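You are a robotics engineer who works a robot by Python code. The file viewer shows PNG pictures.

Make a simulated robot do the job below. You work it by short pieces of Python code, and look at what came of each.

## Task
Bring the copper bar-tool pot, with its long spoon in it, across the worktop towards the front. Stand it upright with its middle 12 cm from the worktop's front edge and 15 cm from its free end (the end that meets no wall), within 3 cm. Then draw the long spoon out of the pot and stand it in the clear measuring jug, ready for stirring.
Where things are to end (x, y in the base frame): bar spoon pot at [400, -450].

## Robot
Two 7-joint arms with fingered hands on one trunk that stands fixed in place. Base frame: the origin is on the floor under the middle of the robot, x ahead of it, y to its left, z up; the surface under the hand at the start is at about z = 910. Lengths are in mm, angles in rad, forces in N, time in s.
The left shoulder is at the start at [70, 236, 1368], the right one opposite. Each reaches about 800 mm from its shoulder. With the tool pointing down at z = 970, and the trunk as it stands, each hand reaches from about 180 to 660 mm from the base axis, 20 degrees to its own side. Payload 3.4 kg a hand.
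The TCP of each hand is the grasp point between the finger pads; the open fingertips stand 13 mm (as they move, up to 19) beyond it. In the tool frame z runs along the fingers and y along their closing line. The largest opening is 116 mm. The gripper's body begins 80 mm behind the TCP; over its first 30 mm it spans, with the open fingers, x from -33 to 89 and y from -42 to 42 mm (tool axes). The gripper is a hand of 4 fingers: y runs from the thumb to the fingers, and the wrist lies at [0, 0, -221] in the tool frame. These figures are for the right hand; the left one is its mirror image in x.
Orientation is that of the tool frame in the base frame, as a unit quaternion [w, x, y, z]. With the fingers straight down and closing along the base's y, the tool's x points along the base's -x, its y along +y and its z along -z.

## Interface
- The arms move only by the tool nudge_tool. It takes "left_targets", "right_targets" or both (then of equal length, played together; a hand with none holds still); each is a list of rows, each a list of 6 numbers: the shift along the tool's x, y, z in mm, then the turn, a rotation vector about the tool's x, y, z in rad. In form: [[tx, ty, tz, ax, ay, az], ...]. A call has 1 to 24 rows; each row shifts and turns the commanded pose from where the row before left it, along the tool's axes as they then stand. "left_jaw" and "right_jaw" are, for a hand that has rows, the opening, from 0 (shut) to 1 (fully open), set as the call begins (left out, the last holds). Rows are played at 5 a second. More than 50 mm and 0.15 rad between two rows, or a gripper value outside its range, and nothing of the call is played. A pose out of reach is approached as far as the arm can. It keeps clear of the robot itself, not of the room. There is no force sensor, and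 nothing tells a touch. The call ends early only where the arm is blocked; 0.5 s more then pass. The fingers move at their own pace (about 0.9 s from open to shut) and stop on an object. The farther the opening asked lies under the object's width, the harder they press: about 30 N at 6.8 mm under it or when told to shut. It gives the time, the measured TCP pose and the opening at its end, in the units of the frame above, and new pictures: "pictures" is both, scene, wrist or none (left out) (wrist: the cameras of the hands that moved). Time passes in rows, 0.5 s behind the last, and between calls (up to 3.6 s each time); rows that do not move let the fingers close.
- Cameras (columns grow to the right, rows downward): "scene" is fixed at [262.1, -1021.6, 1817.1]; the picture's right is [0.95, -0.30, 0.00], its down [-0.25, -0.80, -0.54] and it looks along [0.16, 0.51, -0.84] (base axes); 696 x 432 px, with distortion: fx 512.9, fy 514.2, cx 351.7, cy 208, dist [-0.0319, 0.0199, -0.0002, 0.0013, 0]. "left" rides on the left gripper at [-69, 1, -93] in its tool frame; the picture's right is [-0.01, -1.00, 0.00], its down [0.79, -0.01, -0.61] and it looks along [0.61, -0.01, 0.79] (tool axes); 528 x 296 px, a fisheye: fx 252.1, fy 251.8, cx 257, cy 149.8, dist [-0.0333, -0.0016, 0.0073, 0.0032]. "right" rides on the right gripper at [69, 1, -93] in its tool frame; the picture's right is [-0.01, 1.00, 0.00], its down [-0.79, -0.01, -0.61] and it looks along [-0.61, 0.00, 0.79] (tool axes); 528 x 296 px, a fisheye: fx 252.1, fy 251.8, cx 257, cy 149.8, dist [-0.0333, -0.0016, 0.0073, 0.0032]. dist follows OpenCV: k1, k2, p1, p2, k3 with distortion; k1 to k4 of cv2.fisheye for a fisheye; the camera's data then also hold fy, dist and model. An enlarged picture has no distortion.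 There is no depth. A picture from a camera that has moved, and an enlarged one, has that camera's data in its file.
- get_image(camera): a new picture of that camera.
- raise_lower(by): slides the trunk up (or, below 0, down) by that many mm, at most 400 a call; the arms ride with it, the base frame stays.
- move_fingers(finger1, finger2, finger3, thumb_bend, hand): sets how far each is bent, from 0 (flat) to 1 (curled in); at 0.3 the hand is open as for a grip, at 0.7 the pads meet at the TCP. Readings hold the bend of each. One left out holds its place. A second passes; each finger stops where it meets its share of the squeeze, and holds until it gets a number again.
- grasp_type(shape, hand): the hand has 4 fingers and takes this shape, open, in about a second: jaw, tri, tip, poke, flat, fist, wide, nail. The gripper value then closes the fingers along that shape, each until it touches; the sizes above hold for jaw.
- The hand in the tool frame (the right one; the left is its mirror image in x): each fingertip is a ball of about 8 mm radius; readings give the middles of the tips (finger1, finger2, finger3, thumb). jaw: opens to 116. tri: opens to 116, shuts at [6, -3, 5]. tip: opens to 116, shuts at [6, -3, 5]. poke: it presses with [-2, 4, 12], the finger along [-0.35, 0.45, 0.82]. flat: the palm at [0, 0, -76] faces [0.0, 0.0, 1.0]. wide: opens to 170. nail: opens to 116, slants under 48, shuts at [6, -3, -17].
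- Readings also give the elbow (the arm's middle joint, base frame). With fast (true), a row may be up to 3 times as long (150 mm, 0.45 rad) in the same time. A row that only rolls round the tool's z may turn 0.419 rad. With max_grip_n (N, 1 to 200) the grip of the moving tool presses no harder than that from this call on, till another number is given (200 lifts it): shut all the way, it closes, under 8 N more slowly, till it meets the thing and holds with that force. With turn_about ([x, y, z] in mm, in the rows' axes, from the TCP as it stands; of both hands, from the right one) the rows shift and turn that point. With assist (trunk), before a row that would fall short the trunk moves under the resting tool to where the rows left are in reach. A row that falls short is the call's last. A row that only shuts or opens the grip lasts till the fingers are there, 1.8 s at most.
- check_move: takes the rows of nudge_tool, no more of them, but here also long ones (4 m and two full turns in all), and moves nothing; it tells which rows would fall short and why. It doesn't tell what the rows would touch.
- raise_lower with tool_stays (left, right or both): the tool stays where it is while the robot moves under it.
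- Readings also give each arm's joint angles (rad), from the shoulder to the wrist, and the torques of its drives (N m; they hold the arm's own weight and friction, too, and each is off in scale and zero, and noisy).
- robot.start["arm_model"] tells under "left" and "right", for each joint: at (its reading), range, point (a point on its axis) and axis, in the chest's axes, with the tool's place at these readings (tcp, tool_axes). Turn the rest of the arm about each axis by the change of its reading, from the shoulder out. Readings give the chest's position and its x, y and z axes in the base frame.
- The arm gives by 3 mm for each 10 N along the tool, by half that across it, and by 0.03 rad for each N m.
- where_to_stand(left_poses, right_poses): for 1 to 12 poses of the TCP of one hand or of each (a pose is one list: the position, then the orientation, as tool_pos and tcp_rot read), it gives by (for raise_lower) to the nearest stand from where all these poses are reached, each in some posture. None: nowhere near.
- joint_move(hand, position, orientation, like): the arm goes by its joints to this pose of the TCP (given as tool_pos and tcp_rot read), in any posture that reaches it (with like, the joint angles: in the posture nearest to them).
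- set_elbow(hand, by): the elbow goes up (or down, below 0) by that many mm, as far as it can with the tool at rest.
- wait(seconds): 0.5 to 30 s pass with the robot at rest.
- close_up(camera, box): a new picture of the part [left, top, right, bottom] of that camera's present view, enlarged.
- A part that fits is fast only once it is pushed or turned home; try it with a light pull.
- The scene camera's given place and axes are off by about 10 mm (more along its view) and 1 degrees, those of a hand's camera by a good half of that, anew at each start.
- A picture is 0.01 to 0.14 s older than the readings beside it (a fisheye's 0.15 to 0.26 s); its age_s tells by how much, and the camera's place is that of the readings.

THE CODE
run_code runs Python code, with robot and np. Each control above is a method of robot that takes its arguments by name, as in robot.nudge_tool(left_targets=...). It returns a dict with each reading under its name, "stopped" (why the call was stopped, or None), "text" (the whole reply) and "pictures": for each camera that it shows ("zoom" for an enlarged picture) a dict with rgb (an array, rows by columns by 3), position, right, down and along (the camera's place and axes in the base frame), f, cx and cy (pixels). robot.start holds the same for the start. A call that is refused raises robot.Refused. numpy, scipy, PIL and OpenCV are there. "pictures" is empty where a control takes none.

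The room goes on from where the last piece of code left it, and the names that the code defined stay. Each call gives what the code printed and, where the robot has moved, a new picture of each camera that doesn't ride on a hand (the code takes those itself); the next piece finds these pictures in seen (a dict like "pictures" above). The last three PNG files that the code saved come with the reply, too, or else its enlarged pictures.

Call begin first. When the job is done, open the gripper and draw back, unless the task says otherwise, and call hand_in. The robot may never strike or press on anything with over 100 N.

Request:
begin()

```text
The code runs in /workdir/runs/start0.
clock: 0.0
left_tool_pos: [474.8, -4.7, 1362.2]
left_tcp_rot: [-0.001, -0.001, 1.0, 0.0]
left_grip_width: 115.9
left_shape: jaw
left_bend: [0.3, 0.3, 0.3, 0.3]
left_fingertips: [[-18.7, 65.6, 4.9], [19.2, 66.4, 4.9], [19.8, -65.8, 4.8], [-19.0, -66.0, 4.2]]
left_joint angles: [2.101, 0.12, -1.628, 1.147, -1.087, 1.789, -0.503]
left_joint torques: [8.96, 3.1, 4.99, -3.09, 0.03, -0.21, 0.01]
left_elbow: [304.7, 240.4, 1506.7]
right_tool_pos: [316.3, -472.6, 1328.8]
right_tcp_rot: [-0.001, 0.0, 1.0, 0.001]
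right_grip_width: 116.0
right_shape: jaw
right_bend: [0.3, 0.3, 0.3, 0.3]
right_fingertips: [[19.0, 66.5, 5.4], [-18.8, 65.9, 4.8], [-19.5, -66.0, 5.1], [19.2, -66.1, 5.6]]
right_joint angles: [0.642, 2.086, -0.356, 1.894, -1.068, 1.747, 1.686]
right_joint torques: [3.39, 8.4, 6.08, -1.34, -0.14, -0.06, 0.03]
right_elbow: [13.3, -482.8, 1488.7]
trunk travel left (down, up): [-875.0, 65.0]
chest position: [1.6, -1.4, 1367.8]
chest axes: [[1.0, 0.0, -0.0021], [0.0, 1.0, 0.0017], [0.0021, -0.0017, 1.0]]
at 0 s; pictures: scene
```

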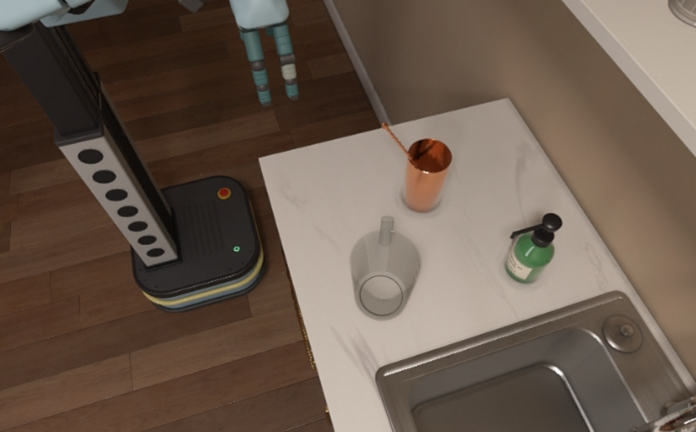

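```python
import numpy as np, cv2
from PIL import Image
s=robot.start
print(s.keys())
print(s['arm_model'])
for k,v in s['pictures'].items():
    print(k,{a:b for a,b in v.items() if a!='rgb'})
r=robot.close_up(camera='scene',box=[330,100,490,220])
Image.fromarray(r['pictures']['zoom']['rgb']).save('z1.png')
print({a:b for a,b in r['pictures']['zoom'].items() if a!='rgb'})
r=robot.close_up(camera='scene',box=[310,205,470,325])
Image.fromarray(r['pictures']['zoom']['rgb']).save('z2.png')
r=robot.get_image(camera='right')
print(r['text'])
print({a:b for a,b in r['pictures']['right'].items() if a!='rgb'})
Image.fromarray(r['pictures']['right']['rgb']).resize((1056,592)).save('w.png')
```

```text
dict_keys(['stopped', 'text', 'clock', 'left_tool_pos', 'left_tcp_rot', 'left_grip_width', 'left_shape', 'left_bend', 'left_fingertips', 'left_joint angles', 'left_joint torques', 'left_elbow', 'right_tool_pos', 'right_tcp_rot', 'right_grip_width', 'right_shape', 'right_bend', 'right_fingertips', 'right_joint angles', 'right_joint torques', 'right_elbow', 'trunk travel left (down, up)', 'chest position', 'chest axes', 'pictures', 'arm_model'])
{'left': {'at': [2.10207, 0.12043, -1.62769, 1.14738, -1.08717, 1.78896, -0.503], 'range': [[-1.15192, 2.96706], [-0.40143, 2.56563], [-2.56563, 2.56563], [0.03491, 2.51327], [-2.86234, 2.86234], [-2.00713, 2.00713], [-3.00197, 3.00197]], 'point': [[67.2, 171.5, -0.1], [67.2, 238.4, -0.2], [137.3, 248.3, 41.2], [304.8, 243.0, 138.2], [371.4, 174.9, 172.6], [468.8, -1.3, 217.9], [468.9, -1.4, 162.9]], 'axis': [[0.0, -1.0, 0.0017], [-0.5083, 0.0014, 0.8612], [-0.8549, -0.121, -0.5045], [0.5016, 0.055, -0.8633], [-0.4718, 0.8539, -0.2197], [0.8752, 0.4838, 0.0007], [-0.0022, 0.0026, 1.0]], 'slides': [False, False, False, False, False, False, False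], 'tcp': [469.3, -1.8, -3.5], 'tool_axes': [[-1.0, -0.002, -0.0022], [-0.002, 1.0, -0.0026], [0.0022, -0.0026, -1.0]]}, 'right': {'at': [0.64158, 2.08637, -0.3564, 1.89455, -1.06762, 1.7462, 1.68634], 'range': [[-1.15192, 2.96706], [-0.40143, 2.56563], [-2.56563, 2.56563], [0.03491, 2.51327], [-2.86234, 2.86234], [-2.00713, 2.00713], [-3.00197, 3.00197]], 'point': [[67.2, -166.9, 0.5], [67.2, -233.8, 0.6], [42.9, -305.1, 33.1], [13.0, -476.5, 118.0], [108.4, -490.6, 148.9], [310.1, -467.1, 185.5], [310.3, -467.2, 130.5]], 'axis': [[0.0, -1.0, 0.0017], [-0.7999, -0.001, -0.6001], [-0.2958, -0.8694, 0.3958], [-0.2102, 0.4634, 0.8608], [0.9775, 0.114, 0.1773], [-0.1154, 0.9933, -0.0028], [0.0032, -0.0025, -1.0]], 'slides': [False, False, False, False, False, False, False], 'tcp': [310.8, -467.6, -35.9], 'tool_axes': [[-1.0, -0.0001, -0.0032], [-0.0001, 1.0, -0.0025], [0.0032, -0.0025, -1.0]]}}
scene {'position': array([  262.1, -1021.6,  1817.1]), 'right': array([ 0.9534, -0.3017,  0.    ]), 'down': array([-0.254 , -0.8027, -0.5396]), 'along': array([ 0.1628,  0.5145, -0.8419]), 'f': 512.9, 'cx': 351.7, 'cy': 208.0, 'fy': 514.2, 'dist': array([-0.0319,  0.0199, -0.0002,  0.0013,  0.    ]), 'model': 'radial', 'age_s': 0.112}
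right {'position': array([ 246.8, -470.9, 1421.9]), 'right': array([ 8.6e-03,  1.0e+00, -1.0e-04]), 'down': array([ 0.7954, -0.0068,  0.606 ]), 'along': array([ 0.606 , -0.0053, -0.7955]), 'f': 252.1, 'cx': 257.0, 'cy': 149.8, 'fy': 251.8, 'dist': array([-0.0333, -0.0016,  0.0073,  0.0032]), 'model': 'fisheye', 'age_s': 0.236}
left {'position': array([ 542.9,   -6.1, 1456.1]), 'right': array([ 1.130e-02, -9.999e-01,  1.000e-04]), 'down': array([-0.7941, -0.0089,  0.6078]), 'along': array([-0.6076, -0.0069, -0.7941]), 'f': 252.1, 'cx': 257.0, 'cy': 149.8, 'fy': 251.8, 'dist': array([-0.0333, -0.0016,  0.0073,  0.0032]), 'model': 'fisheye', 'age_s': 0.199}
{'position': array([  262.1, -1021.6,  1817.1]), 'right': array([ 0.9534, -0.3017,  0.    ]), 'down': array([-0.254 , -0.8027, -0.5396]), 'along': array([ 0.1628,  0.5145, -0.8419]), 'f': 1854.9, 'cx': 136.5, 'cy': 390.7, 'age_s': 0.112}
taken
{'position': array([ 246.8, -470.9, 1421.9]), 'right': array([ 8.6e-03,  1.0e+00, -1.0e-04]), 'down': array([ 0.7954, -0.0068,  0.606 ]), 'along': array([ 0.606 , -0.0053, -0.7955]), 'f': 252.1, 'cx': 257.0, 'cy': 149.8, 'fy': 251.8, 'dist': array([-0.0333, -0.0016,  0.0073,  0.0032]), 'model': 'fisheye', 'age_s': 0.236}
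at 0 s; pictures: z1.png, z2.png, w.png
```

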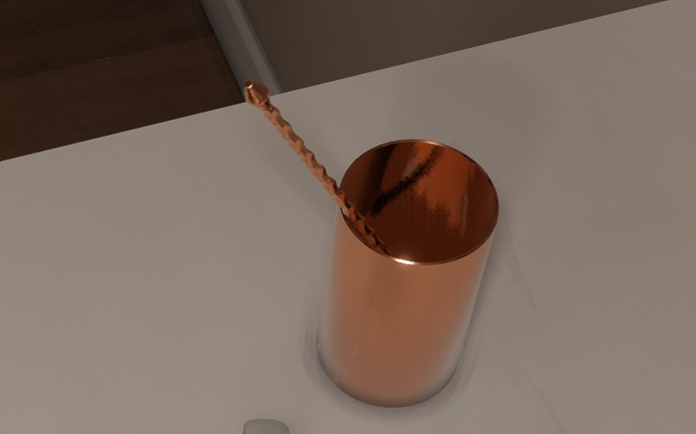

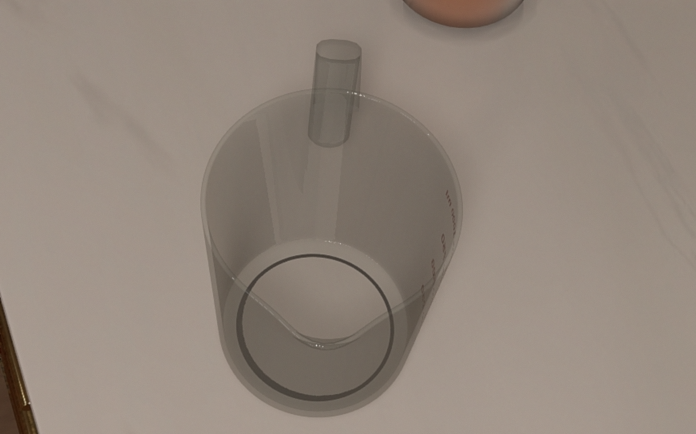

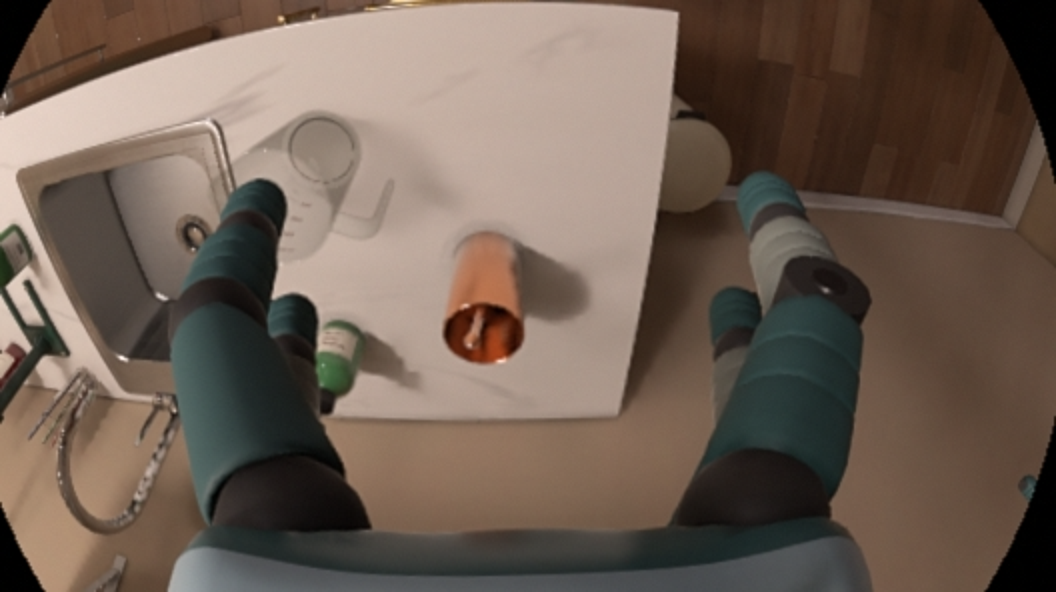

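```python
from scipy.spatial.transform import Rotation as Rot
np.set_printoptions(precision=3,suppress=True)
def ray(p,u,v):
    fy=p.get('fy',p['f'])
    K=np.array([[p['f'],0,p['cx']],[0,fy,p['cy']],[0,0,1.]])
    pt=np.array([[[u,v]]],float)
    if p.get('model')=='fisheye':
        x,y=cv2.fisheye.undistortPoints(pt,K,np.array(p['dist'],float))[0,0]
    elif 'dist' in p:
        x,y=cv2.undistortPoints(pt,K,np.array(p['dist'],float))[0,0]
    else:
        x,y=(u-p['cx'])/p['f'],(v-p['cy'])/fy
    d=x*np.array(p['right'])+y*np.array(p['down'])+np.array(p['along'])
    return np.array(p['position'],float),d/np.linalg.norm(d)
def onz(p,u,v,z=910):
    o,d=ray(p,u,v); return o+d*(z-o[2])/d[2]
def proj(p,P):
    P=np.atleast_2d(np.array(P,float))-p['position']
    c=np.stack([P@p['right'],P@p['down'],P@p['along']],1)
    fy=p.get('fy',p['f'])
    K=np.array([[p['f'],0,p['cx']],[0,fy,p['cy']],[0,0,1.]])
    if p.get('model')=='fisheye':
        return cv2.fisheye.projectPoints(c[None],np.zeros(3),np.zeros(3),K,np.array(p['dist'],float))[0][0]
    return cv2.projectPoints(c,np.zeros(3),np.zeros(3),K,np.array(p.get('dist',np.zeros(5)),float))[0][:,0]
def tri(rays):
    A=np.zeros((3,3));b=np.zeros(3)
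    for o,d in rays:
        M=np.eye(3)-np.outer(d,d);A+=M;b+=M@o
    P=np.linalg.solve(A,b)
    return P,[np.linalg.norm(np.cross(P-o,d)) for o,d in rays]
S0=s['pictures']['scene']; W0=r['pictures']['right']
for n,(a,b) in {'front corner':((259.5,158),(678/2,12/2)),'back corner':((508,98.5),(619/2,414/2)),'potrim':((430,156),(484/2,332/2)),'spoon top':((386.5,125),(473/2,343/2)),'jugbase':((381,294),(321/2,149/2))}.items():
    print(n,onz(S0,*a),onz(W0,*b),tri([ray(S0,*a),ray(W0,*b)]))
print(onz(S0,330,425),onz(W0,450/2,3/2))
for nm,box in [('a',[205,100,285,195]),('b',[100,40,220,145])]:
    z=robot.close_up(camera='right',box=box)['pictures']['zoom']
    globals()['Z'+nm]=z
    Image.fromarray(z['rgb']).save(nm+'.png');print({a:b for a,b in z.items() if a!='rgb'},z['rgb'].shape)
Image.fromarray(robot.get_image(camera='left')['pictures']['left']['rgb']).resize((1056,592)).save('w.png')
```

```text
front corner [ 280.262 -278.048  910.   ] [ 274.458 -306.383  910.   ] (array([ 275.323, -323.751,  965.146]), [np.float64(3.8490365963033635), np.float64(3.8490365963033986)])
back corner [ 896.688 -280.355  910.   ] [ 870.264 -307.071  910.   ] (array([ 879.214, -300.01 ,  916.978]), [np.float64(12.80135194084787), np.float64(12.80135194084772)])
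potrim [ 647.032 -388.317  910.   ] [ 691.301 -515.165  910.   ] (array([ 575.219, -499.009, 1057.296]), [np.float64(9.746508077225336), np.float64(9.746508077225345)])
spoon top [ 584.831 -272.013  910.   ] [ 711.301 -531.272  910.   ] (array([ 483.274, -497.272, 1173.152]), [np.float64(8.735338418005984), np.float64(8.735338418005979)])
jugbase [ 432.142 -668.499  910.   ] [ 422.577 -688.699  910.   ] (array([ 421.642, -678.848,  932.01 ]), [np.float64(6.387567705191743), np.float64(6.3875677051917945)])
[ 274.154 -863.388  910.   ] [ 272.788 -533.489  910.   ]
{'position': array([ 246.8, -470.9, 1421.9]), 'right': array([ 0.009,  1.   , -0.   ]), 'down': array([ 0.795, -0.007,  0.606]), 'along': array([ 0.606, -0.005, -0.795]), 'f': 1359.3, 'cx': 331.7, 'cy': 277.0, 'age_s': 0.236} (528, 528, 3)
{'position': array([ 246.8, -470.9, 1421.9]), 'right': array([ 0.009,  1.   , -0.   ]), 'down': array([ 0.795, -0.007,  0.606]), 'along': array([ 0.606, -0.005, -0.795]), 'f': 807.5, 'cx': 647.5, 'cy': 498.3, 'age_s': 0.236} (528, 528, 3)
at 0 s; pictures: a.png, b.png, w.png
```

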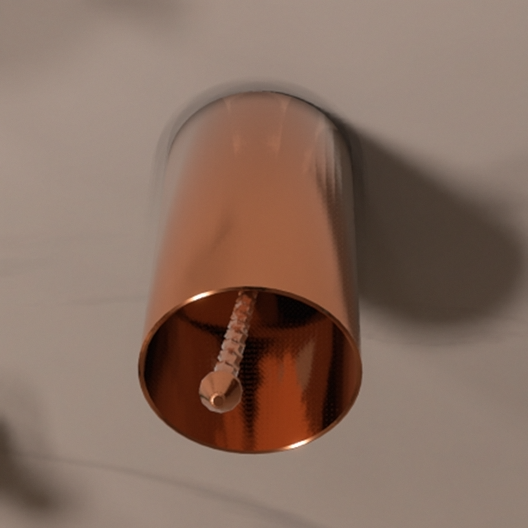

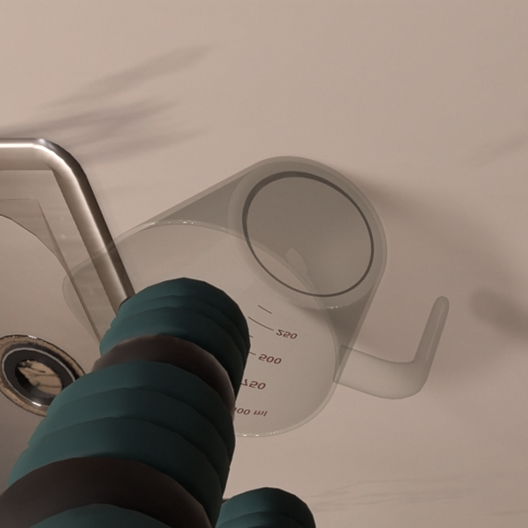

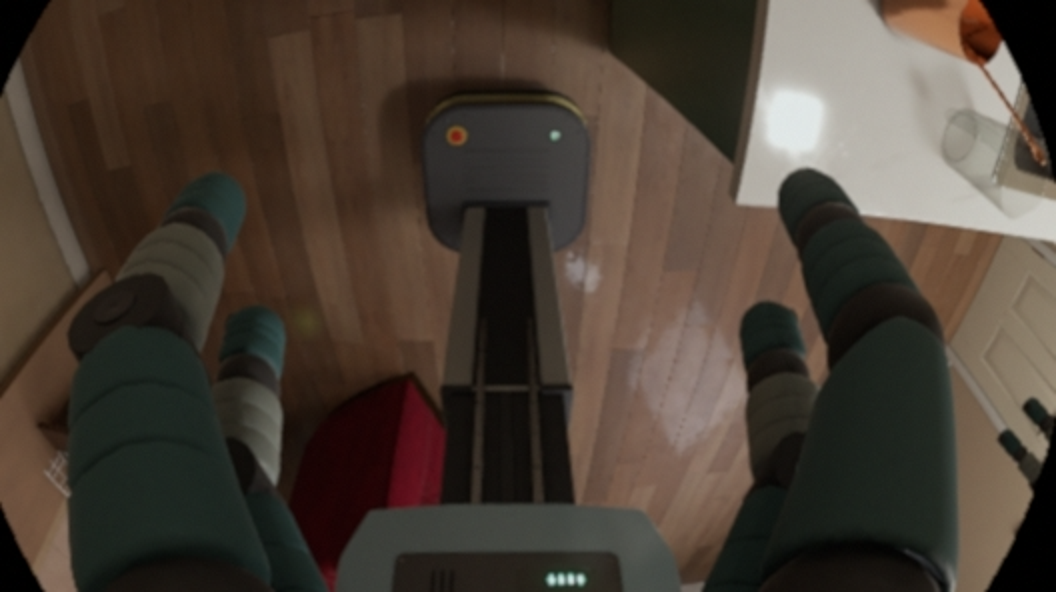

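```python
from scipy.optimize import least_squares
def q2R(q): return Rot.from_quat([q[1],q[2],q[3],q[0]]).as_matrix()
def R2q(R):
    x,y,z,w=Rot.from_matrix(R).as_quat(); return [float(w),float(x),float(y),float(z)]
def side(yaw,pitch,roll=0):
    a,p=np.radians([yaw,pitch])
    z=np.array([np.cos(a)*np.cos(p),np.sin(a)*np.cos(p),-np.sin(p)])
    x=np.array([np.cos(a)*np.sin(p),np.sin(a)*np.sin(p),np.cos(p)])
    return np.stack([x,np.cross(z,x),z],1)@Rot.from_rotvec([0,0,np.radians(roll)]).as_matrix()
AM=s['arm_model']['right']
def fk(q,chest=np.array([1.6,-1.4,1367.8])):
    R=np.eye(3);t=np.zeros(3);pts=[]
    for i in range(7):
        p=np.array(AM['point'][i]);a=np.array(AM['axis'][i]);a=a/np.linalg.norm(a)
        pts.append(R@p+t+chest)
        Ri=Rot.from_rotvec(a*(q[i]-AM['at'][i])).as_matrix()
        t=R@(p-Ri@p)+t;R=R@Ri
    return R@np.array(AM['tcp'])+t+chest,R@np.array(AM['tool_axes']).T,np.array(pts)
rng=np.array(AM['range'])
def ik(P,R,q0,chest=np.array([1.6,-1.4,1367.8]),w=0.02):
    def f(q):
        p,r_,_=fk(q,chest)
        return np.r_[(p-P)/100,Rot.from_matrix(r_@R.T).as_rotvec()*2,w*(q-q0)]
    o=least_squares(f,np.clip(q0,rng[:,0]+.06,rng[:,1]-.06),bounds=(rng[:,0]+.05,rng[:,1]-.05))
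    return o.x,np.linalg.norm(o.fun[:6])
ST=dict(s)
def cur(): return np.array(ST['right_tool_pos'],float),q2R(ST['right_tcp_rot'])
def mkrows(P0,R0,P1,R1,step=30,astep=0.1):
    rv=Rot.from_matrix(R0.T@R1).as_rotvec()
    n=int(max(1,np.ceil(np.linalg.norm(P1-P0)/step),np.ceil(np.linalg.norm(rv)/astep)))
    rows=[];R=R0
    for i in range(n):
        rows.append([float(x) for x in np.r_[R.T@(P1-P0)/n,rv/n]]);R=R@Rot.from_rotvec(rv/n).as_matrix()
    return rows
q0=np.array(s['right_joint angles'])
print(fk(q0))
for yaw in (-20,-35,-50,-70):
  for dz in (0,-150):
    ch=np.array([1.6,-1.4,1367.8+dz])
    for P in ([575,-500,990],[400,-450,990]):
        q,e=ik(np.array(P),side(yaw,5),np.array([0.3,0.6,-0.3,1.6,0,0,0]),ch)
        print(yaw,dz,P,q,round(e,3),'elbow',fk(q,ch)[2][3].round(),'wr',fk(q,ch)[2][5].round())
```

```text
(array([ 312.394, -469.127, 1332.122]), array([[-1.   , -0.   ,  0.003],
       [-0.   ,  1.   , -0.003],
       [-0.003, -0.003, -1.   ]]), array([[  68.8  , -168.3  , 1368.3  ],
       [  68.8  , -235.2  , 1368.4  ],
       [  44.502, -306.515, 1400.869],
       [  14.602, -477.941, 1485.715],
       [ 109.97 , -492.059, 1516.709],
       [ 311.634, -468.589, 1553.522],
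       [ 311.849, -468.698, 1498.522]]))
-20 0 [575, -500, 990] [-0.013  0.387  0.132  1.234  0.886  0.208  1.104] 0.001 elbow [  94. -342. 1116.] wr [ 368. -424. 1009.]
-20 0 [400, -450, 990] [-0.671  0.252  0.254  1.798  0.879  0.323  1.109] 0.0 elbow [ -73. -311. 1145.] wr [ 193. -374. 1009.]
-20 -150 [575, -500, 990] [ 0.11   0.005  0.601  1.767  0.571 -0.462  0.968] 0.0 elbow [ 123. -253.  949.] wr [ 368. -425. 1009.]
-20 -150 [400, -450, 990] [-0.587 -0.151  0.611  2.336  0.849 -0.346  0.954] 0.0 elbow [ -62. -211.  978.] wr [ 193. -375. 1009.]
-35 0 [575, -500, 990] [ 0.141 -0.01   0.482  1.234  0.806  0.194  0.712] 0.0 elbow [ 133. -246. 1101.] wr [ 394. -373. 1009.]
-35 0 [400, -450, 990] [-0.506 -0.158  0.388  1.824  0.855  0.255  0.807] 0.0 elbow [ -39. -203. 1117.] wr [ 219. -323. 1009.]
-35 -150 [575, -500, 990] [ 0.349 -0.351  0.79   1.768  0.17  -0.347  0.911] 0.001 elbow [ 179. -161.  978.] wr [ 394. -374. 1009.]
-35 -150 [400, -450, 990] [-0.76   0.365  0.25   2.366  2.214  0.719 -0.197] 0.002 elbow [ -85. -340. 1016.] wr [ 219. -323. 1009.]
-50 0 [575, -500, 990] [ 0.312 -0.159  0.614  1.112  0.86   0.431  0.466] 0.0 elbow [ 175. -209. 1116.] wr [ 433. -331. 1009.]
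-50 0 [400, -450, 990] [-0.357 -0.351  0.422  1.779  1.031  0.421  0.451] 0.001 elbow [   3. -152. 1115.] wr [ 258. -281. 1009.]
-50 -150 [575, -500, 990] [ 0.181  0.01   0.282  1.666  2.042  0.68  -0.569] 0.001 elbow [ 146. -246.  955.] wr [ 433. -331. 1009.]
-50 -150 [400, -450, 990] [-0.509 -0.033  0.179  2.313  2.013  0.78  -0.437] 0.001 elbow [ -39. -232.  966.] wr [ 258. -281. 1009.]
-70 0 [575, -500, 990] [ 0.586 -0.106  0.62   0.673  0.927  0.936  0.445] 0.001 elbow [ 240. -223. 1154.] wr [ 499. -293. 1009.]
-70 0 [400, -450, 990] [-0.173 -0.351  0.347  1.614  1.214  0.87   0.237] 0.0 elbow [  51. -151. 1107.] wr [ 325. -243. 1009.]
-70 -150 [575, -500, 990] [ 0.551 -0.351  0.645  1.377  1.217  0.731 -0.229] 0.001 elbow [ 226. -158. 1007.] wr [ 500. -293. 1009.]
-70 -150 [400, -450, 990] [-0.223 -0.351  0.193  2.131  1.583  0.926 -0.39 ] 0.001 elbow [  40. -147.  960.] wr [ 325. -243. 1009.]
at 0 s; pictures: none, as the robot has not moved
```

```python
Pp=np.array([400,-400,1290.]);Rp=side(-35,25)
q1,e=ik(Pp,Rp,np.array([-0.2,0.6,0.2,2.0,0.5,0,0.9]));print(q1,e,fk(q1)[2].round())
for t in np.linspace(0,1,11):
    p,R,pts=fk(q0+(q1-q0)*t);print(round(t,1),p.round(),R[:,2],R[:,0],pts[3].round(),pts[5].round())
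P0,R0=cur()
rows=mkrows(P0,R0,Pp,Rp,45,0.14);print(len(rows))
print(robot.check_move(right_targets=rows)['text'])
q=q0
for t in np.linspace(0,1,11):
    R=R0@Rot.from_rotvec(Rot.from_matrix(R0.T@Rp).as_rotvec()*t).as_matrix()
    q,e=ik(P0+(Pp-P0)*t,R,q);print(q,round(e,3),R[:,2],fk(q)[2][5].round())
```

```text
[ 0.321  1.141  0.001  2.463  0.481 -1.957  2.684] 0.5751957041628428 [[  69. -168. 1368.]
 [  69. -235. 1368.]
 [  80. -310. 1336.]
 [ 132. -484. 1270.]
 [ 204. -431. 1319.]
 [ 305. -285. 1423.]
 [ 339. -316. 1393.]]
0.0 [ 312. -469. 1332.] [ 0.003 -0.003 -1.   ] [-1.    -0.    -0.003] [  15. -478. 1486.] [ 312. -469. 1554.]
0.1 [ 392. -386. 1328.] [ 0.293  0.277 -0.915] [-0.955  0.036 -0.295] [  32. -488. 1469.] [ 327. -447. 1531.]
0.2 [ 450. -306. 1361.] [ 0.504  0.541 -0.673] [-0.858  0.226 -0.461] [  48. -497. 1451.] [ 338. -425. 1510.]
0.3 [ 488. -251. 1418.] [ 0.646  0.688 -0.332] [-0.751  0.494 -0.437] [  63. -503. 1431.] [ 345. -403. 1492.]
0.4 [ 513. -234. 1479.] [0.747 0.665 0.017] [-0.645  0.731 -0.221] [  78. -507. 1410.] [ 348. -382. 1476.]
0.5 [ 531. -255. 1522.] [0.834 0.48  0.273] [-0.526  0.841  0.128] [  91. -509. 1388.] [ 347. -361. 1462.]
0.6 [ 544. -298. 1532.] [0.909 0.196 0.367] [-0.372  0.778  0.506] [ 102. -508. 1365.] [ 343. -342. 1450.]
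0.7 [ 548. -348. 1503.] [ 0.955 -0.105  0.279] [-0.174  0.561  0.809] [ 112. -505. 1341.] [ 336. -324. 1441.]
0.8 [ 535. -386. 1443.] [ 0.936 -0.349  0.042] [0.052 0.255 0.966] [ 121. -500. 1317.] [ 328. -309. 1434.]
0.9 [ 500. -406. 1369.] [ 0.825 -0.498 -0.268] [ 0.274 -0.062  0.96 ] [ 127. -493. 1293.] [ 317. -296. 1428.]
1.0 [ 441. -409. 1299.] [ 0.613 -0.557 -0.56 ] [ 0.456 -0.33   0.827] [ 132. -484. 1270.] [ 305. -285. 1423.]
19
right hand would fall short: row 14, 15, 16, 17, 18, 19 (row 14: joint 4 at its end (1 is at the shoulder); short by 5.0 mm and 0.14 rad; the last pose is in reach with the trunk moved by -150.0 mm; with assist the robot looks for a place from which the rows are in reach)
right fingertips at the last pose, as now bent (base frame): [[371.0, -459.0, 1307.0], [358.0, -450.0, 1272.0], [434.0, -342.0, 1272.0], [447.0, -351.0, 1306.0]]
[ 0.619  2.072 -0.349  1.873 -1.077  1.747  1.678] 0.0 [-0.002  0.002 -1.   ] [ 317. -473. 1550.]
[ 0.491  2.068 -0.215  1.944 -1.174  1.755  1.561] 0.0 [-0.03  -0.141 -0.99 ] [ 331. -434. 1544.]
[ 0.378  2.09  -0.108  2.027 -1.265  1.739  1.443] 0.0 [-0.026 -0.283 -0.959] [ 339. -395. 1533.]
[ 0.292  2.123 -0.031  2.12  -1.361  1.708  1.33 ] 0.0 [ 0.01  -0.416 -0.909] [ 339. -359. 1519.]
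[ 0.233  2.156  0.018  2.219 -1.465  1.669  1.221] 0.0 [ 0.075 -0.529 -0.845] [ 333. -326. 1500.]
[ 0.197  2.187  0.04   2.322 -1.583  1.624  1.115] 0.0 [ 0.166 -0.616 -0.77 ] [ 322. -300. 1480.]
[ 0.183  2.215  0.033  2.426 -1.718  1.571  1.007] 0.0 [ 0.275 -0.67  -0.69 ] [ 306. -281. 1458.]
[ 0.128  2.262  0.047  2.463 -1.817  1.505  0.875] 0.111 [ 0.396 -0.687 -0.61 ] [ 302. -270. 1443.]
[ 0.07   2.333  0.054  2.463 -1.886  1.407  0.727] 0.282 [ 0.52  -0.666 -0.535] [ 306. -266. 1433.]
[ 0.054  2.414  0.016  2.463 -1.956  1.259  0.568] 0.442 [ 0.638 -0.609 -0.471] [ 307. -269. 1426.]
[ 0.095  2.506 -0.089  2.463 -2.035  1.022  0.381] 0.575 [ 0.742 -0.52  -0.423] [ 305. -285. 1423.]
at 0 s; pictures: scene
```

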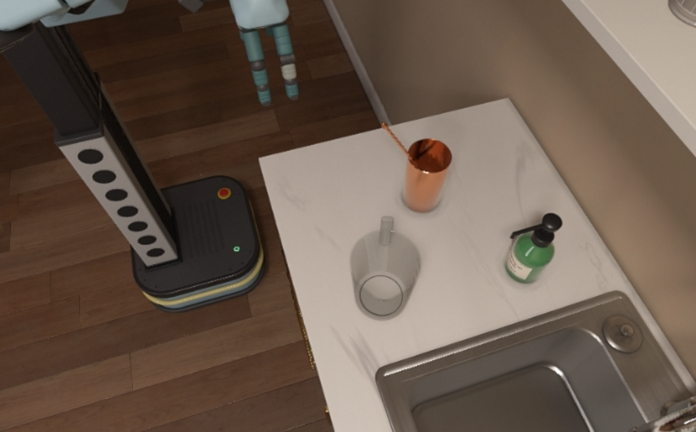

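```python
Pp=np.array([390,-375,1070.]);Rp=side(-35,10)
q1,e=ik(Pp,Rp,np.array([-0.5,0.3,0.2,2.0,0.8,0,0.9]));print(q1,e,fk(q1)[2].round())
spoon=np.array([[483,-497,1185],[510,-497,1120],[537,-497,1060]])
def handpts(p,R):
    L=[[x,y,z] for x in(-27,27) for y in(-74,0,74) for z in(13,-40)]+[[x,y,-80] for x in(-33,89) for y in(-42,42)]
    return p+np.array(L)@R.T
def report(qs):
  for q in qs:
    p,R,pts=fk(q);H=handpts(p,R)
    print(p.round(),R[:,2].round(2),'el',pts[3].round(),'wr',pts[5].round(),'spoon',np.min(np.linalg.norm(H[:,None]-spoon[None],axis=2)).round(),'jug',np.min(np.linalg.norm(H-[425,-685,1070],axis=1)).round())
report([q0+(q1-q0)*t for t in np.linspace(0,1,11)])
print()
qm=(q0+q1)/2+np.array([-0.45,0,0,0.1,0,0,0])
Q=[(1-t)**2*q0+2*t*(1-t)*(2*qm-(q0+q1)/2)+t*t*q1 for t in np.linspace(0,1,13)]
report(Q)
```

```text
[-0.729  0.055  0.032  2.269  1.891  0.635 -0.192] 0.001347695402860936 [[  69. -168. 1368.]
 [  69. -235. 1368.]
 [  14. -240. 1307.]
 [ -91. -251. 1145.]
 [   5. -252. 1114.]
 [ 211. -250. 1108.]
 [ 256. -281. 1099.]]
[ 312. -469. 1332.] [ 0. -0. -1.] el [  15. -478. 1486.] wr [ 312. -469. 1554.] spoon 198.0 jug 299.0
[ 334. -352. 1288.] [-0.09  0.44 -0.89] el [  56. -498. 1448.] wr [ 355. -450. 1486.] spoon 153.0 jug 331.0
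[ 329. -251. 1291.] [-0.23  0.79 -0.57] el [  87. -508. 1399.] wr [ 380. -426. 1417.] spoon 226.0 jug 400.0
[ 324. -188. 1331.] [-0.29  0.95 -0.09] el [ 103. -507. 1344.] wr [ 388. -399. 1351.] spoon 292.0 jug 459.0
[ 336. -174. 1382.] [-0.21  0.89  0.41] el [ 105. -495. 1286.] wr [ 383. -371. 1292.] spoon 319.0 jug 520.0
[ 367. -204. 1413.] [0.   0.63 0.78] el [  91. -473. 1232.] wr [ 367. -343. 1240.] spoon 302.0 jug 502.0
[ 408. -260. 1402.] [0.29 0.26 0.92] el [  65. -442. 1187.] wr [ 343. -318. 1198.] spoon 244.0 jug 446.0
[ 439. -320. 1346.] [ 0.57 -0.11  0.82] el [  29. -402. 1154.] wr [ 314. -296. 1165.] spoon 183.0 jug 382.0
[ 448. -363. 1256.] [ 0.75 -0.39  0.53] el [ -13. -356. 1135.] wr [ 281. -277. 1139.] spoon 105.0 jug 306.0
[ 430. -381. 1157.] [ 0.83 -0.54  0.16] el [ -54. -305. 1133.] wr [ 247. -262. 1121.] spoon 101.0 jug 243.0
[ 390. -375. 1070.] [ 0.81 -0.56 -0.17] el [ -91. -251. 1145.] wr [ 211. -250. 1108.] spoon 156.0 jug 249.0

[ 312. -469. 1332.] [ 0. -0. -1.] el [  15. -478. 1486.] wr [ 312. -469. 1554.] spoon 198.0 jug 299.0
[ 314. -365. 1254.] [-0.22  0.36 -0.91] el [  62. -495. 1457.] wr [ 362. -445. 1455.] spoon 150.0 jug 311.0
[ 289. -269. 1222.] [-0.39  0.68 -0.62] el [  89. -506. 1413.] wr [ 376. -418. 1360.] spoon 213.0 jug 377.0
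[ 269. -197. 1233.] [-0.43  0.88 -0.21] el [  96. -509. 1362.] wr [ 365. -391. 1280.] spoon 279.0 jug 437.0
[ 272. -160. 1265.] [-0.3   0.93  0.22] el [  85. -504. 1314.] wr [ 339. -365. 1218.] spoon 322.0 jug 500.0
[ 297. -158. 1296.] [-0.05  0.83  0.56] el [  61. -492. 1271.] wr [ 308. -342. 1173.] spoon 310.0 jug 498.0
[ 335. -186. 1309.] [0.26 0.61 0.75] el [  30. -473. 1236.] wr [ 277. -321. 1143.] spoon 278.0 jug 465.0
[ 371. -233. 1296.] [0.54 0.32 0.78] el [  -4. -448. 1210.] wr [ 250. -303. 1124.] spoon 242.0 jug 423.0
[ 394. -285. 1262.] [0.74 0.01 0.67] el [ -36. -416. 1190.] wr [ 229. -288. 1114.] spoon 189.0 jug 375.0
[ 402. -333. 1213.] [ 0.84 -0.26  0.47] el [ -63. -380. 1175.] wr [ 215. -276. 1108.] spoon 132.0 jug 315.0
[ 399. -365. 1159.] [ 0.86 -0.45  0.24] el [ -82. -339. 1164.] wr [ 208. -266. 1106.] spoon 125.0 jug 263.0
[ 392. -379. 1109.] [ 0.84 -0.55  0.01] el [ -92. -296. 1154.] wr [ 207. -258. 1106.] spoon 136.0 jug 244.0
[ 390. -375. 1070.] [ 0.81 -0.56 -0.17] el [ -91. -251. 1145.] wr [ 211. -250. 1108.] spoon 156.0 jug 249.0
at 0 s; pictures: none, as the robot has not moved
```

```python
def upd(r):
    global ST
    ST=r
    if r.get('stopped'): print('STOPPED',r['stopped'])
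    return r
def stat():
    print(ST['clock'],ST['right_tool_pos'],ST['right_tcp_rot'],'w',ST['right_grip_width'],'q',ST['right_joint angles'],'chest',ST['chest position'])
Q2=[q.copy() for q in Q]
for i,q in enumerate(Q2):
    t=i/12; q[5]-=0.6*np.sin(np.pi*t)
report(Q2)
for i in (2,4,6,8,10,12):
    p,R,_=fk(Q2[i])
    try:
        upd(robot.joint_move(hand='right',position=[float(x) for x in p],orientation=R2q(R),like=[float(x) for x in Q2[i]]))
    except robot.Refused as e:
        print('refused',e);break
    stat();print(Q2[i])
    if ST['stopped'] or np.abs(np.array(ST['right_joint angles'])-Q2[i]).max()>0.4: break
W1=robot.get_image(camera='right')['pictures']['right']
Image.fromarray(W1['rgb']).resize((1056,592)).save('w.png')
```

```text
[ 312. -469. 1332.] [ 0. -0. -1.] el [  15. -478. 1486.] wr [ 312. -469. 1554.] spoon 198.0 jug 299.0
[ 347. -356. 1252.] [-0.07  0.4  -0.91] el [  62. -495. 1457.] wr [ 362. -445. 1455.] spoon 130.0 jug 309.0
[ 353. -251. 1217.] [-0.11  0.75 -0.65] el [  89. -506. 1413.] wr [ 376. -418. 1360.] spoon 195.0 jug 377.0
[ 359. -180. 1215.] [-0.03  0.96 -0.29] el [  96. -509. 1362.] wr [ 365. -391. 1280.] spoon 247.0 jug 442.0
[ 376. -147. 1223.] [0.17 0.99 0.02] el [  85. -504. 1314.] wr [ 339. -365. 1218.] spoon 278.0 jug 468.0
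[ 399. -146. 1222.] [0.41 0.88 0.22] el [  61. -492. 1271.] wr [ 308. -342. 1173.] spoon 277.0 jug 475.0
[ 418. -164. 1210.] [0.64 0.71 0.3 ] el [  30. -473. 1236.] wr [ 277. -321. 1143.] spoon 257.0 jug 452.0
[ 429. -191. 1192.] [0.81 0.5  0.31] el [  -4. -448. 1210.] wr [ 250. -303. 1124.] spoon 235.0 jug 424.0
[ 433. -226. 1173.] [0.92 0.28 0.27] el [ -36. -416. 1190.] wr [ 229. -288. 1114.] spoon 201.0 jug 394.0
[ 432. -266. 1155.] [0.98 0.04 0.21] el [ -63. -380. 1175.] wr [ 215. -276. 1108.] spoon 159.0 jug 352.0
[ 423. -310. 1133.] [ 0.97 -0.2   0.12] el [ -82. -339. 1164.] wr [ 208. -266. 1106.] spoon 135.0 jug 302.0
[ 408. -349. 1105.] [ 0.91 -0.41 -0.01] el [ -92. -296. 1154.] wr [ 207. -258. 1106.] spoon 128.0 jug 263.0
[ 390. -375. 1070.] [ 0.81 -0.56 -0.17] el [ -91. -251. 1145.] wr [ 211. -250. 1108.] spoon 156.0 jug 249.0
2.1 [352.0, -250.9, 1216.6] [0.015, -0.161, 0.892, 0.421] w 116.0 q [0.209, 1.772, -0.342, 2.037, -0.557, 1.244, 1.365] chest [1.9, -1.1, 1367.8]
[ 0.164  1.747 -0.291  2.012 -0.575  1.262  1.373]
3.5 [376.5, -147.7, 1223.5] [0.093, 0.022, 0.699, 0.709] w 116.0 q [-0.213, 1.443, -0.244, 2.124, -0.04, 0.85, 1.021] chest [2.9, -1.9, 1369.4]
[-0.215  1.409 -0.227  2.108 -0.082  0.857  1.06 ]
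refused it found no way there; nothing moved
at 4 s; pictures: scene, w.png
```

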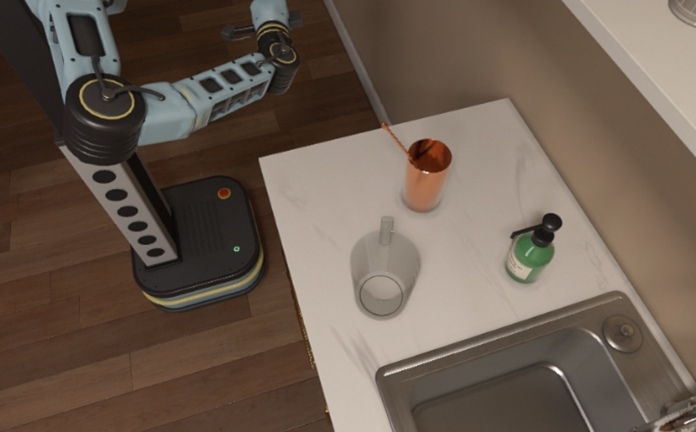

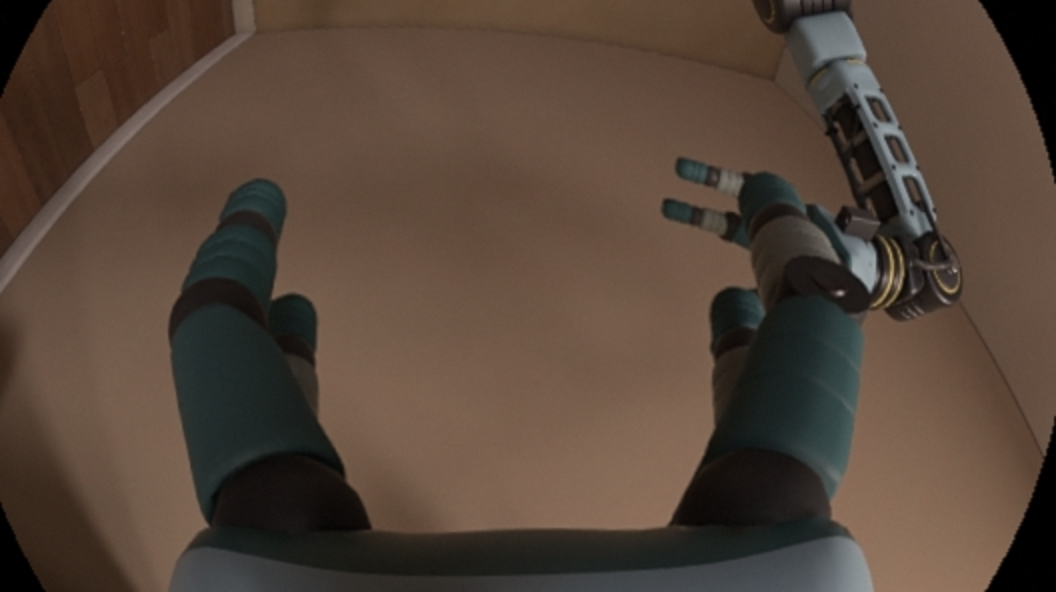

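```python
def pathrows(poses,step=30,astep=0.1,start=None):
    P,R=start if start is not None else cur()
    rows=[]
    for P1,R1 in poses:
        P1=np.array(P1,float)
        rows+=mkrows(P,R,P1,R1,step,astep);P,R=P1,R1
    return rows
def orth(R): return Rot.from_matrix(R).as_matrix()
poses=[(fk(q)[0],orth(fk(q)[1])) for q in Q2[5:]]
rows=pathrows(poses,1000,1)
print(len(rows));print(robot.check_move(right_targets=rows)['text'])
print(robot.where_to_stand(right_poses=[[390,-375,1070]+R2q(Rp),[575,-500,990]+R2q(side(-35,5)),[400,-450,990]+R2q(side(-35,5))])['text'])
```

```text
8
every row is in reach
right fingertips at the last pose, as now bent (base frame): [[357.0, -433.0, 1087.0], [352.0, -429.0, 1049.0], [429.0, -322.0, 1050.0], [434.0, -326.0, 1087.0]]
by: 0.0
at 4 s; pictures: scene
```

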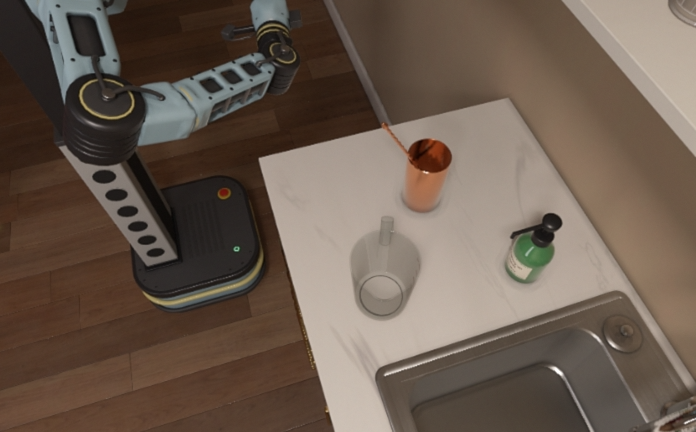

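```python
def play(rows,**kw):
    for i in range(0,len(rows),24):
        r=upd(robot.nudge_tool(right_targets=rows[i:i+24],**kw))
        if r['stopped']: break
    stat();return r
def go(P,R,step=25,astep=0.08,**kw):
    return play(pathrows([(P,R)],step,astep),**kw)
def wrist(name='w.png'):
    W=robot.get_image(camera='right')['pictures']['right']
    Image.fromarray(W['rgb']).resize((1056,592),Image.BICUBIC).save(name);return W
def zoom(cam,box,name):
    z=robot.close_up(camera=cam,box=[int(b) for b in box])['pictures']['zoom']
    Image.fromarray(z['rgb']).save(name);print(name,z['rgb'].shape);return z
play(pathrows(poses[:5],35,0.12))
if not ST['stopped']:
    play(pathrows(poses[5:],30,0.1))
W1=wrist()
```

```text
7.9 [430.5, -265.8, 1155.4] [0.177, 0.604, 0.167, 0.759] w 116.0 q [-0.737, 0.276, 0.031, 2.25, 0.581, 0.309, 0.709] chest [2.0, -0.6, 1370.1]
11.2 [390.1, -375.1, 1068.2] [0.192, 0.73, -0.232, 0.613] w 116.0 q [-0.726, -0.129, 0.091, 2.272, 1.854, 0.478, -0.265] chest [3.7, -0.9, 1368.4]
at 11 s; pictures: scene, w.png
```

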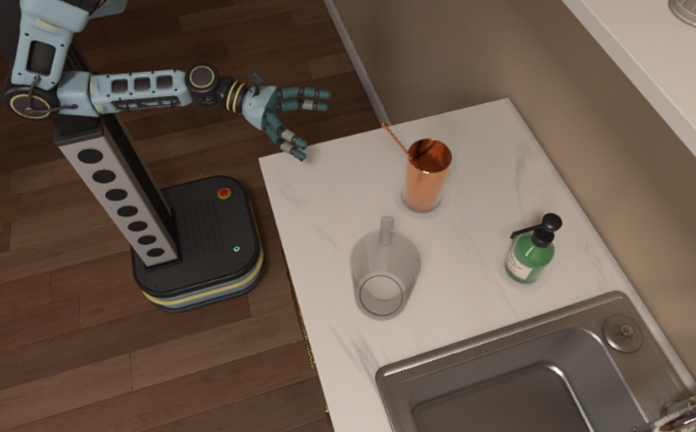

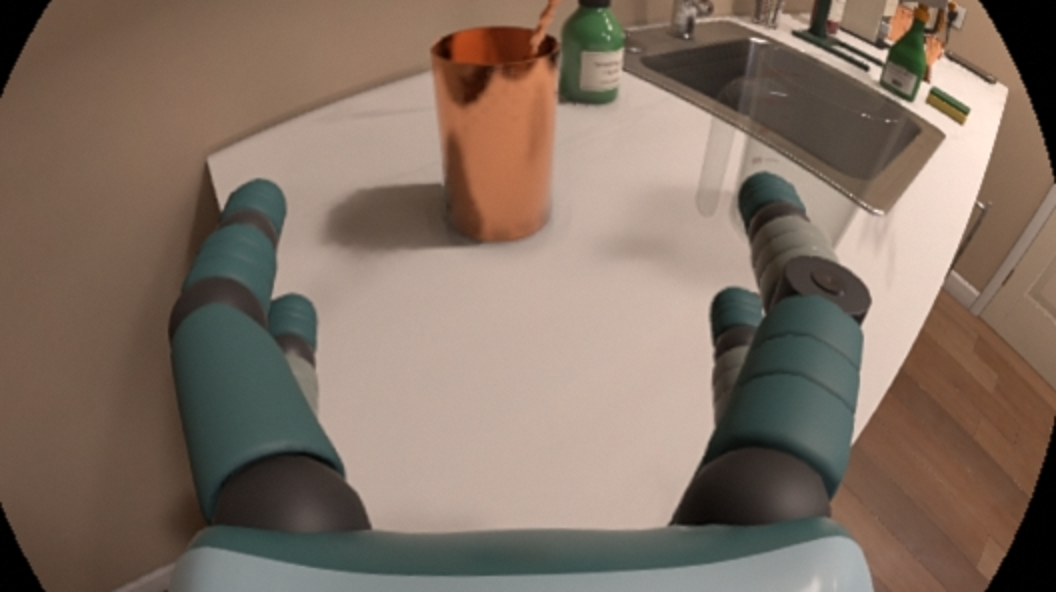

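```python
Z1=zoom('right',[190,0,310,130],'a.png')
Z2=zoom('scene',[265,75,365,175],'b.png')
P,R=cur()
tips=P+np.array(ST['right_fingertips'])@R.T
print(tips);print(proj(Z2,tips));print(proj(W1,tips)*2)
print(onz(W1,207/2,160/2))
```

```text
a.png (528, 528, 3)
b.png (434, 696, 3)
[[ 358.917 -434.547 1085.695]
 [ 353.476 -429.808 1048.58 ]
 [ 429.393 -321.944 1048.381]
 [ 435.282 -326.146 1086.403]]
[[305.791 335.961]
 [297.421 384.65 ]
 [396.897 169.938]
 [408.503 115.038]]
[[787.922 223.46 ]
 [749.237 341.114]
 [285.189 345.423]
 [245.547 226.115]]
[ 901.104 -294.4    910.   ]
at 11 s; pictures: a.png, b.png
```

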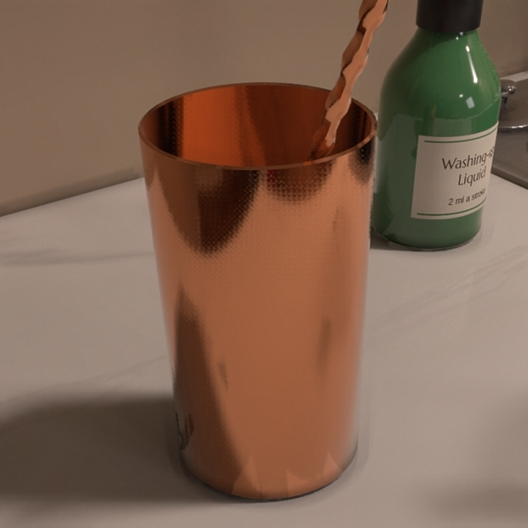

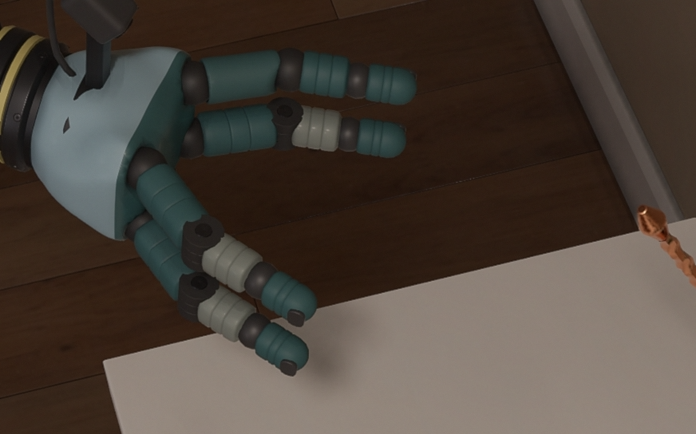

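```python
Zs1=dict(position=S0['position'],right=S0['right'],down=S0['down'],along=S0['along'],f=1854.9,cx=136.5,cy=390.7)
def corr(p,e):
    B=np.stack([p['right'],p['down'],p['along']],1);B=orth(B)
    B2=B@Rot.from_rotvec(np.radians(e[3:6])).as_matrix()
    o={k:v for k,v in p.items()}
    o.update(position=np.array(p['position'])+B@e[:3],right=B2[:,0],down=B2[:,1],along=B2[:,2]);return o
th=np.linspace(0,2*np.pi,361)
def circ(c,r_,z): return np.stack([c[0]+r_*np.cos(th),c[1]+r_*np.sin(th),z+0*th],1)
def dcurve(p,C,pts):
    U=proj(p,C);out=[]
    for q in pts:
        q=np.array(q,float);i=np.argmin(np.linalg.norm((U[:-1]+U[1:])/2-q,axis=1));t=U[i+1]-U[i];t/=np.linalg.norm(t)
        out.append(t[0]*(q-U[i])[1]-t[1]*(q-U[i])[0])
    return np.array(out)
def line(a,b): return np.linspace(a,b,60)
tips1=tips.copy()
def res(x):
    ew,es=x[:6],x[6:12];cx_,cy_,rt,rb,zt,xb=x[12:18];sp=x[18:21]
    o=[ew/np.array([4,4,4,.5,.5,.5]),es/np.array([8,8,12,.8,.8,.8])]
    for p,e,rim,base in [(Za,ew,[(139,370),(361,370),(250,287),(250,453)],[(255,91),(200,108),(310,105)]),(Z1,ew,[(139,127),(378,120),(258,83),(258,169)],[(270,500),(200,482),(340,475)]),(Zs1,es,[(339,200),(498,205),(420,139),(415,263)],[(390,406),(317,345),(450,378)])]:
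        c=corr(p,e)
        o+=[dcurve(c,circ((cx_,cy_),rt,zt),rim)/2,dcurve(c,circ((cx_,cy_),rb,910),base)/3]
    w0=corr(W0,ew);w1=corr(W1,ew);s0=corr(S0,es)
    o+=[(proj(w0,[280,-300,910])[0]-[339,6])/1,(proj(w0,[xb,-300,910])[0]-[309.5,207])/1,(proj(w1,[xb,-300,910])[0]-[103.5,80])/1,
        (proj(s0,[280,-300,910])[0]-[259.5,158])/1,(proj(s0,[xb,-300,910])[0]-[508,98.5])/1,
        dcurve(s0,line([280,-300,910],[280,-1000,910]),[(333,431)])/2,
        (proj(corr(Z2,es),tips1)-[[297,303],[289,351],[388,139],[398,86]]).ravel()/5,
        (proj(corr(Za,ew),sp)[0]-[218,399])/2,(proj(corr(Zs1,es),sp)[0]-[250,85])/2]
    return np.concatenate(o)
o=least_squares(res,np.r_[np.zeros(12),575,-500,39,37,1060,880,483,-497,1175])
print(o.x[:6],o.x[6:12],o.x[12:]);print(o.fun.round(1))
EW,ES=o.x[:6],o.x[6:12]
```

```text
[-0.401  4.169 -1.748 -0.35   0.472  0.387] [ 4.133  6.921  1.924 -0.422  0.011 -0.165] [ 585.085 -500.63    41.066   40.228 1048.448  888.289  485.548 -499.737
 1169.792]
[-0.1  1.  -0.4 -0.7  0.9  0.8  0.5  0.9  0.2 -0.5  0.  -0.2 -0.1  0.1
 -0.2  0.1  0.1  0.6 -0.2 -0.4  0.3 -0.3  0.  -0.7  0.3 -0.9  0.3  0.1
  0.3 -0.4 -0.   0.5  0.1 -0.2 -0.2 -0.3  0.1  0.8 -0.9 -0.1  0.2 -0.4
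 -0.1  0.7 -0.3 -0.2 -0.3  0.   0.1 -0.4  0.4 -0.9  0.1  0.1 -0.1  0.2]
at 11 s; pictures: none, as the robot has not moved
```

```python
Rg=side(-35,5);ah=np.array([np.cos(np.radians(-35)),np.sin(np.radians(-35)),0])
C=np.array([585,-500.5,988.])
play(pathrows([(C-ah*170+[0,0,10],Rg),(C-ah*70,Rg)],20,0.06))
W2=wrist()
Z3=zoom('scene',[320,100,480,220],'b.png')
```

```text
14.1 [526.8, -460.4, 988.6] [0.206, 0.702, -0.222, 0.644] w 116.0 q [-0.143, 0.106, 0.19, 1.497, 1.473, 0.422, 0.284] chest [3.2, -1.1, 1366.6]
b.png (434, 696, 3)
at 14 s; pictures: scene, w.png, b.png
```

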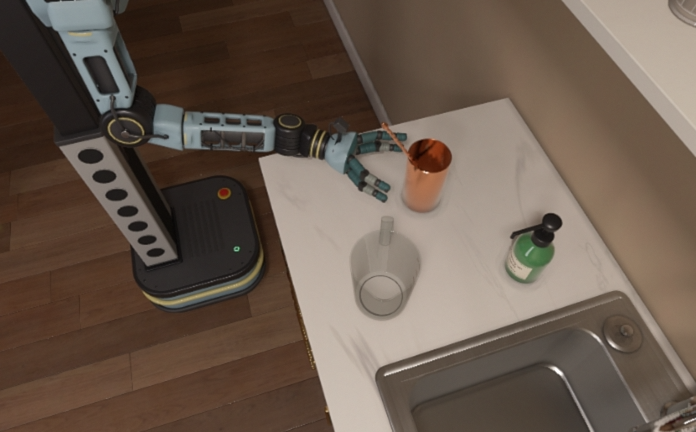

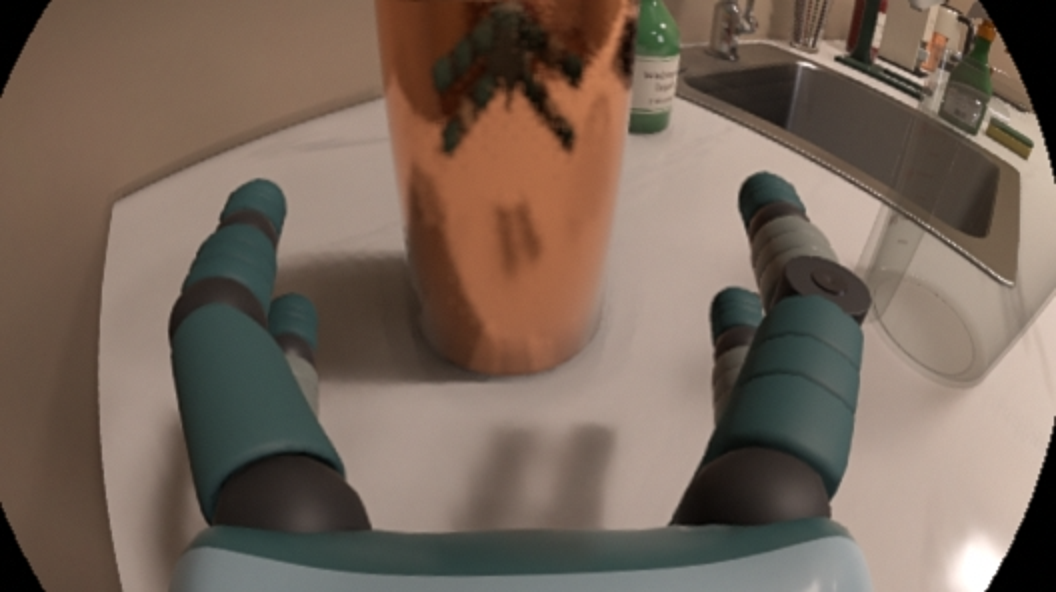

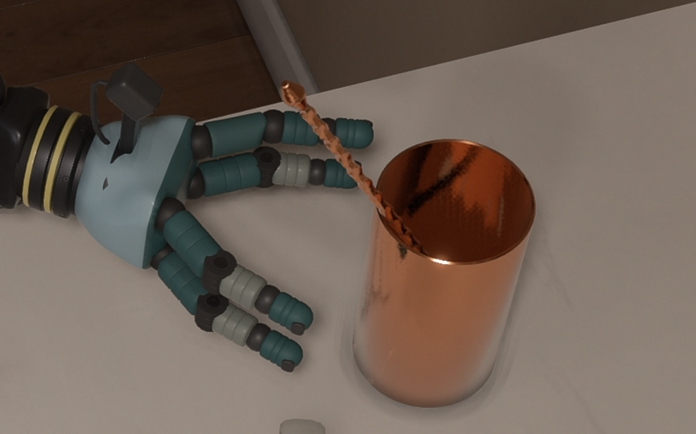

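```python
go(C+ah*4,Rg,15)
W3=wrist('a.png')
r=play([[0]*6]*3,right_jaw=0.0,max_grip_n=20)
print(r['right_bend'],r['right_fingertips'],r['right_joint torques'])
W3=wrist()
Z3=zoom('scene',[320,100,480,220],'b.png')
```

```text
15.5 [589.6, -503.1, 989.3] [0.2, 0.702, -0.221, 0.646] w 116.0 q [0.105, 0.229, 0.159, 1.189, 1.424, 0.393, 0.426] chest [4.1, -1.2, 1368.4]
18.1 [590.0, -502.8, 989.3] [0.199, 0.704, -0.221, 0.644] w 73.2 q [0.105, 0.227, 0.162, 1.189, 1.428, 0.389, 0.419] chest [4.1, -0.8, 1368.4]
[0.44, 0.44, 0.44, 0.46] [[19.6, 46.0, 5.5], [-19.8, 45.7, 5.0], [-18.9, -44.5, 5.3], [19.6, -44.2, 4.5]] [7.68, 4.61, 2.38, 5.97, -0.3, 0.4, 0.07]
b.png (434, 696, 3)
at 18 s; pictures: scene, a.png, w.png, b.png
```

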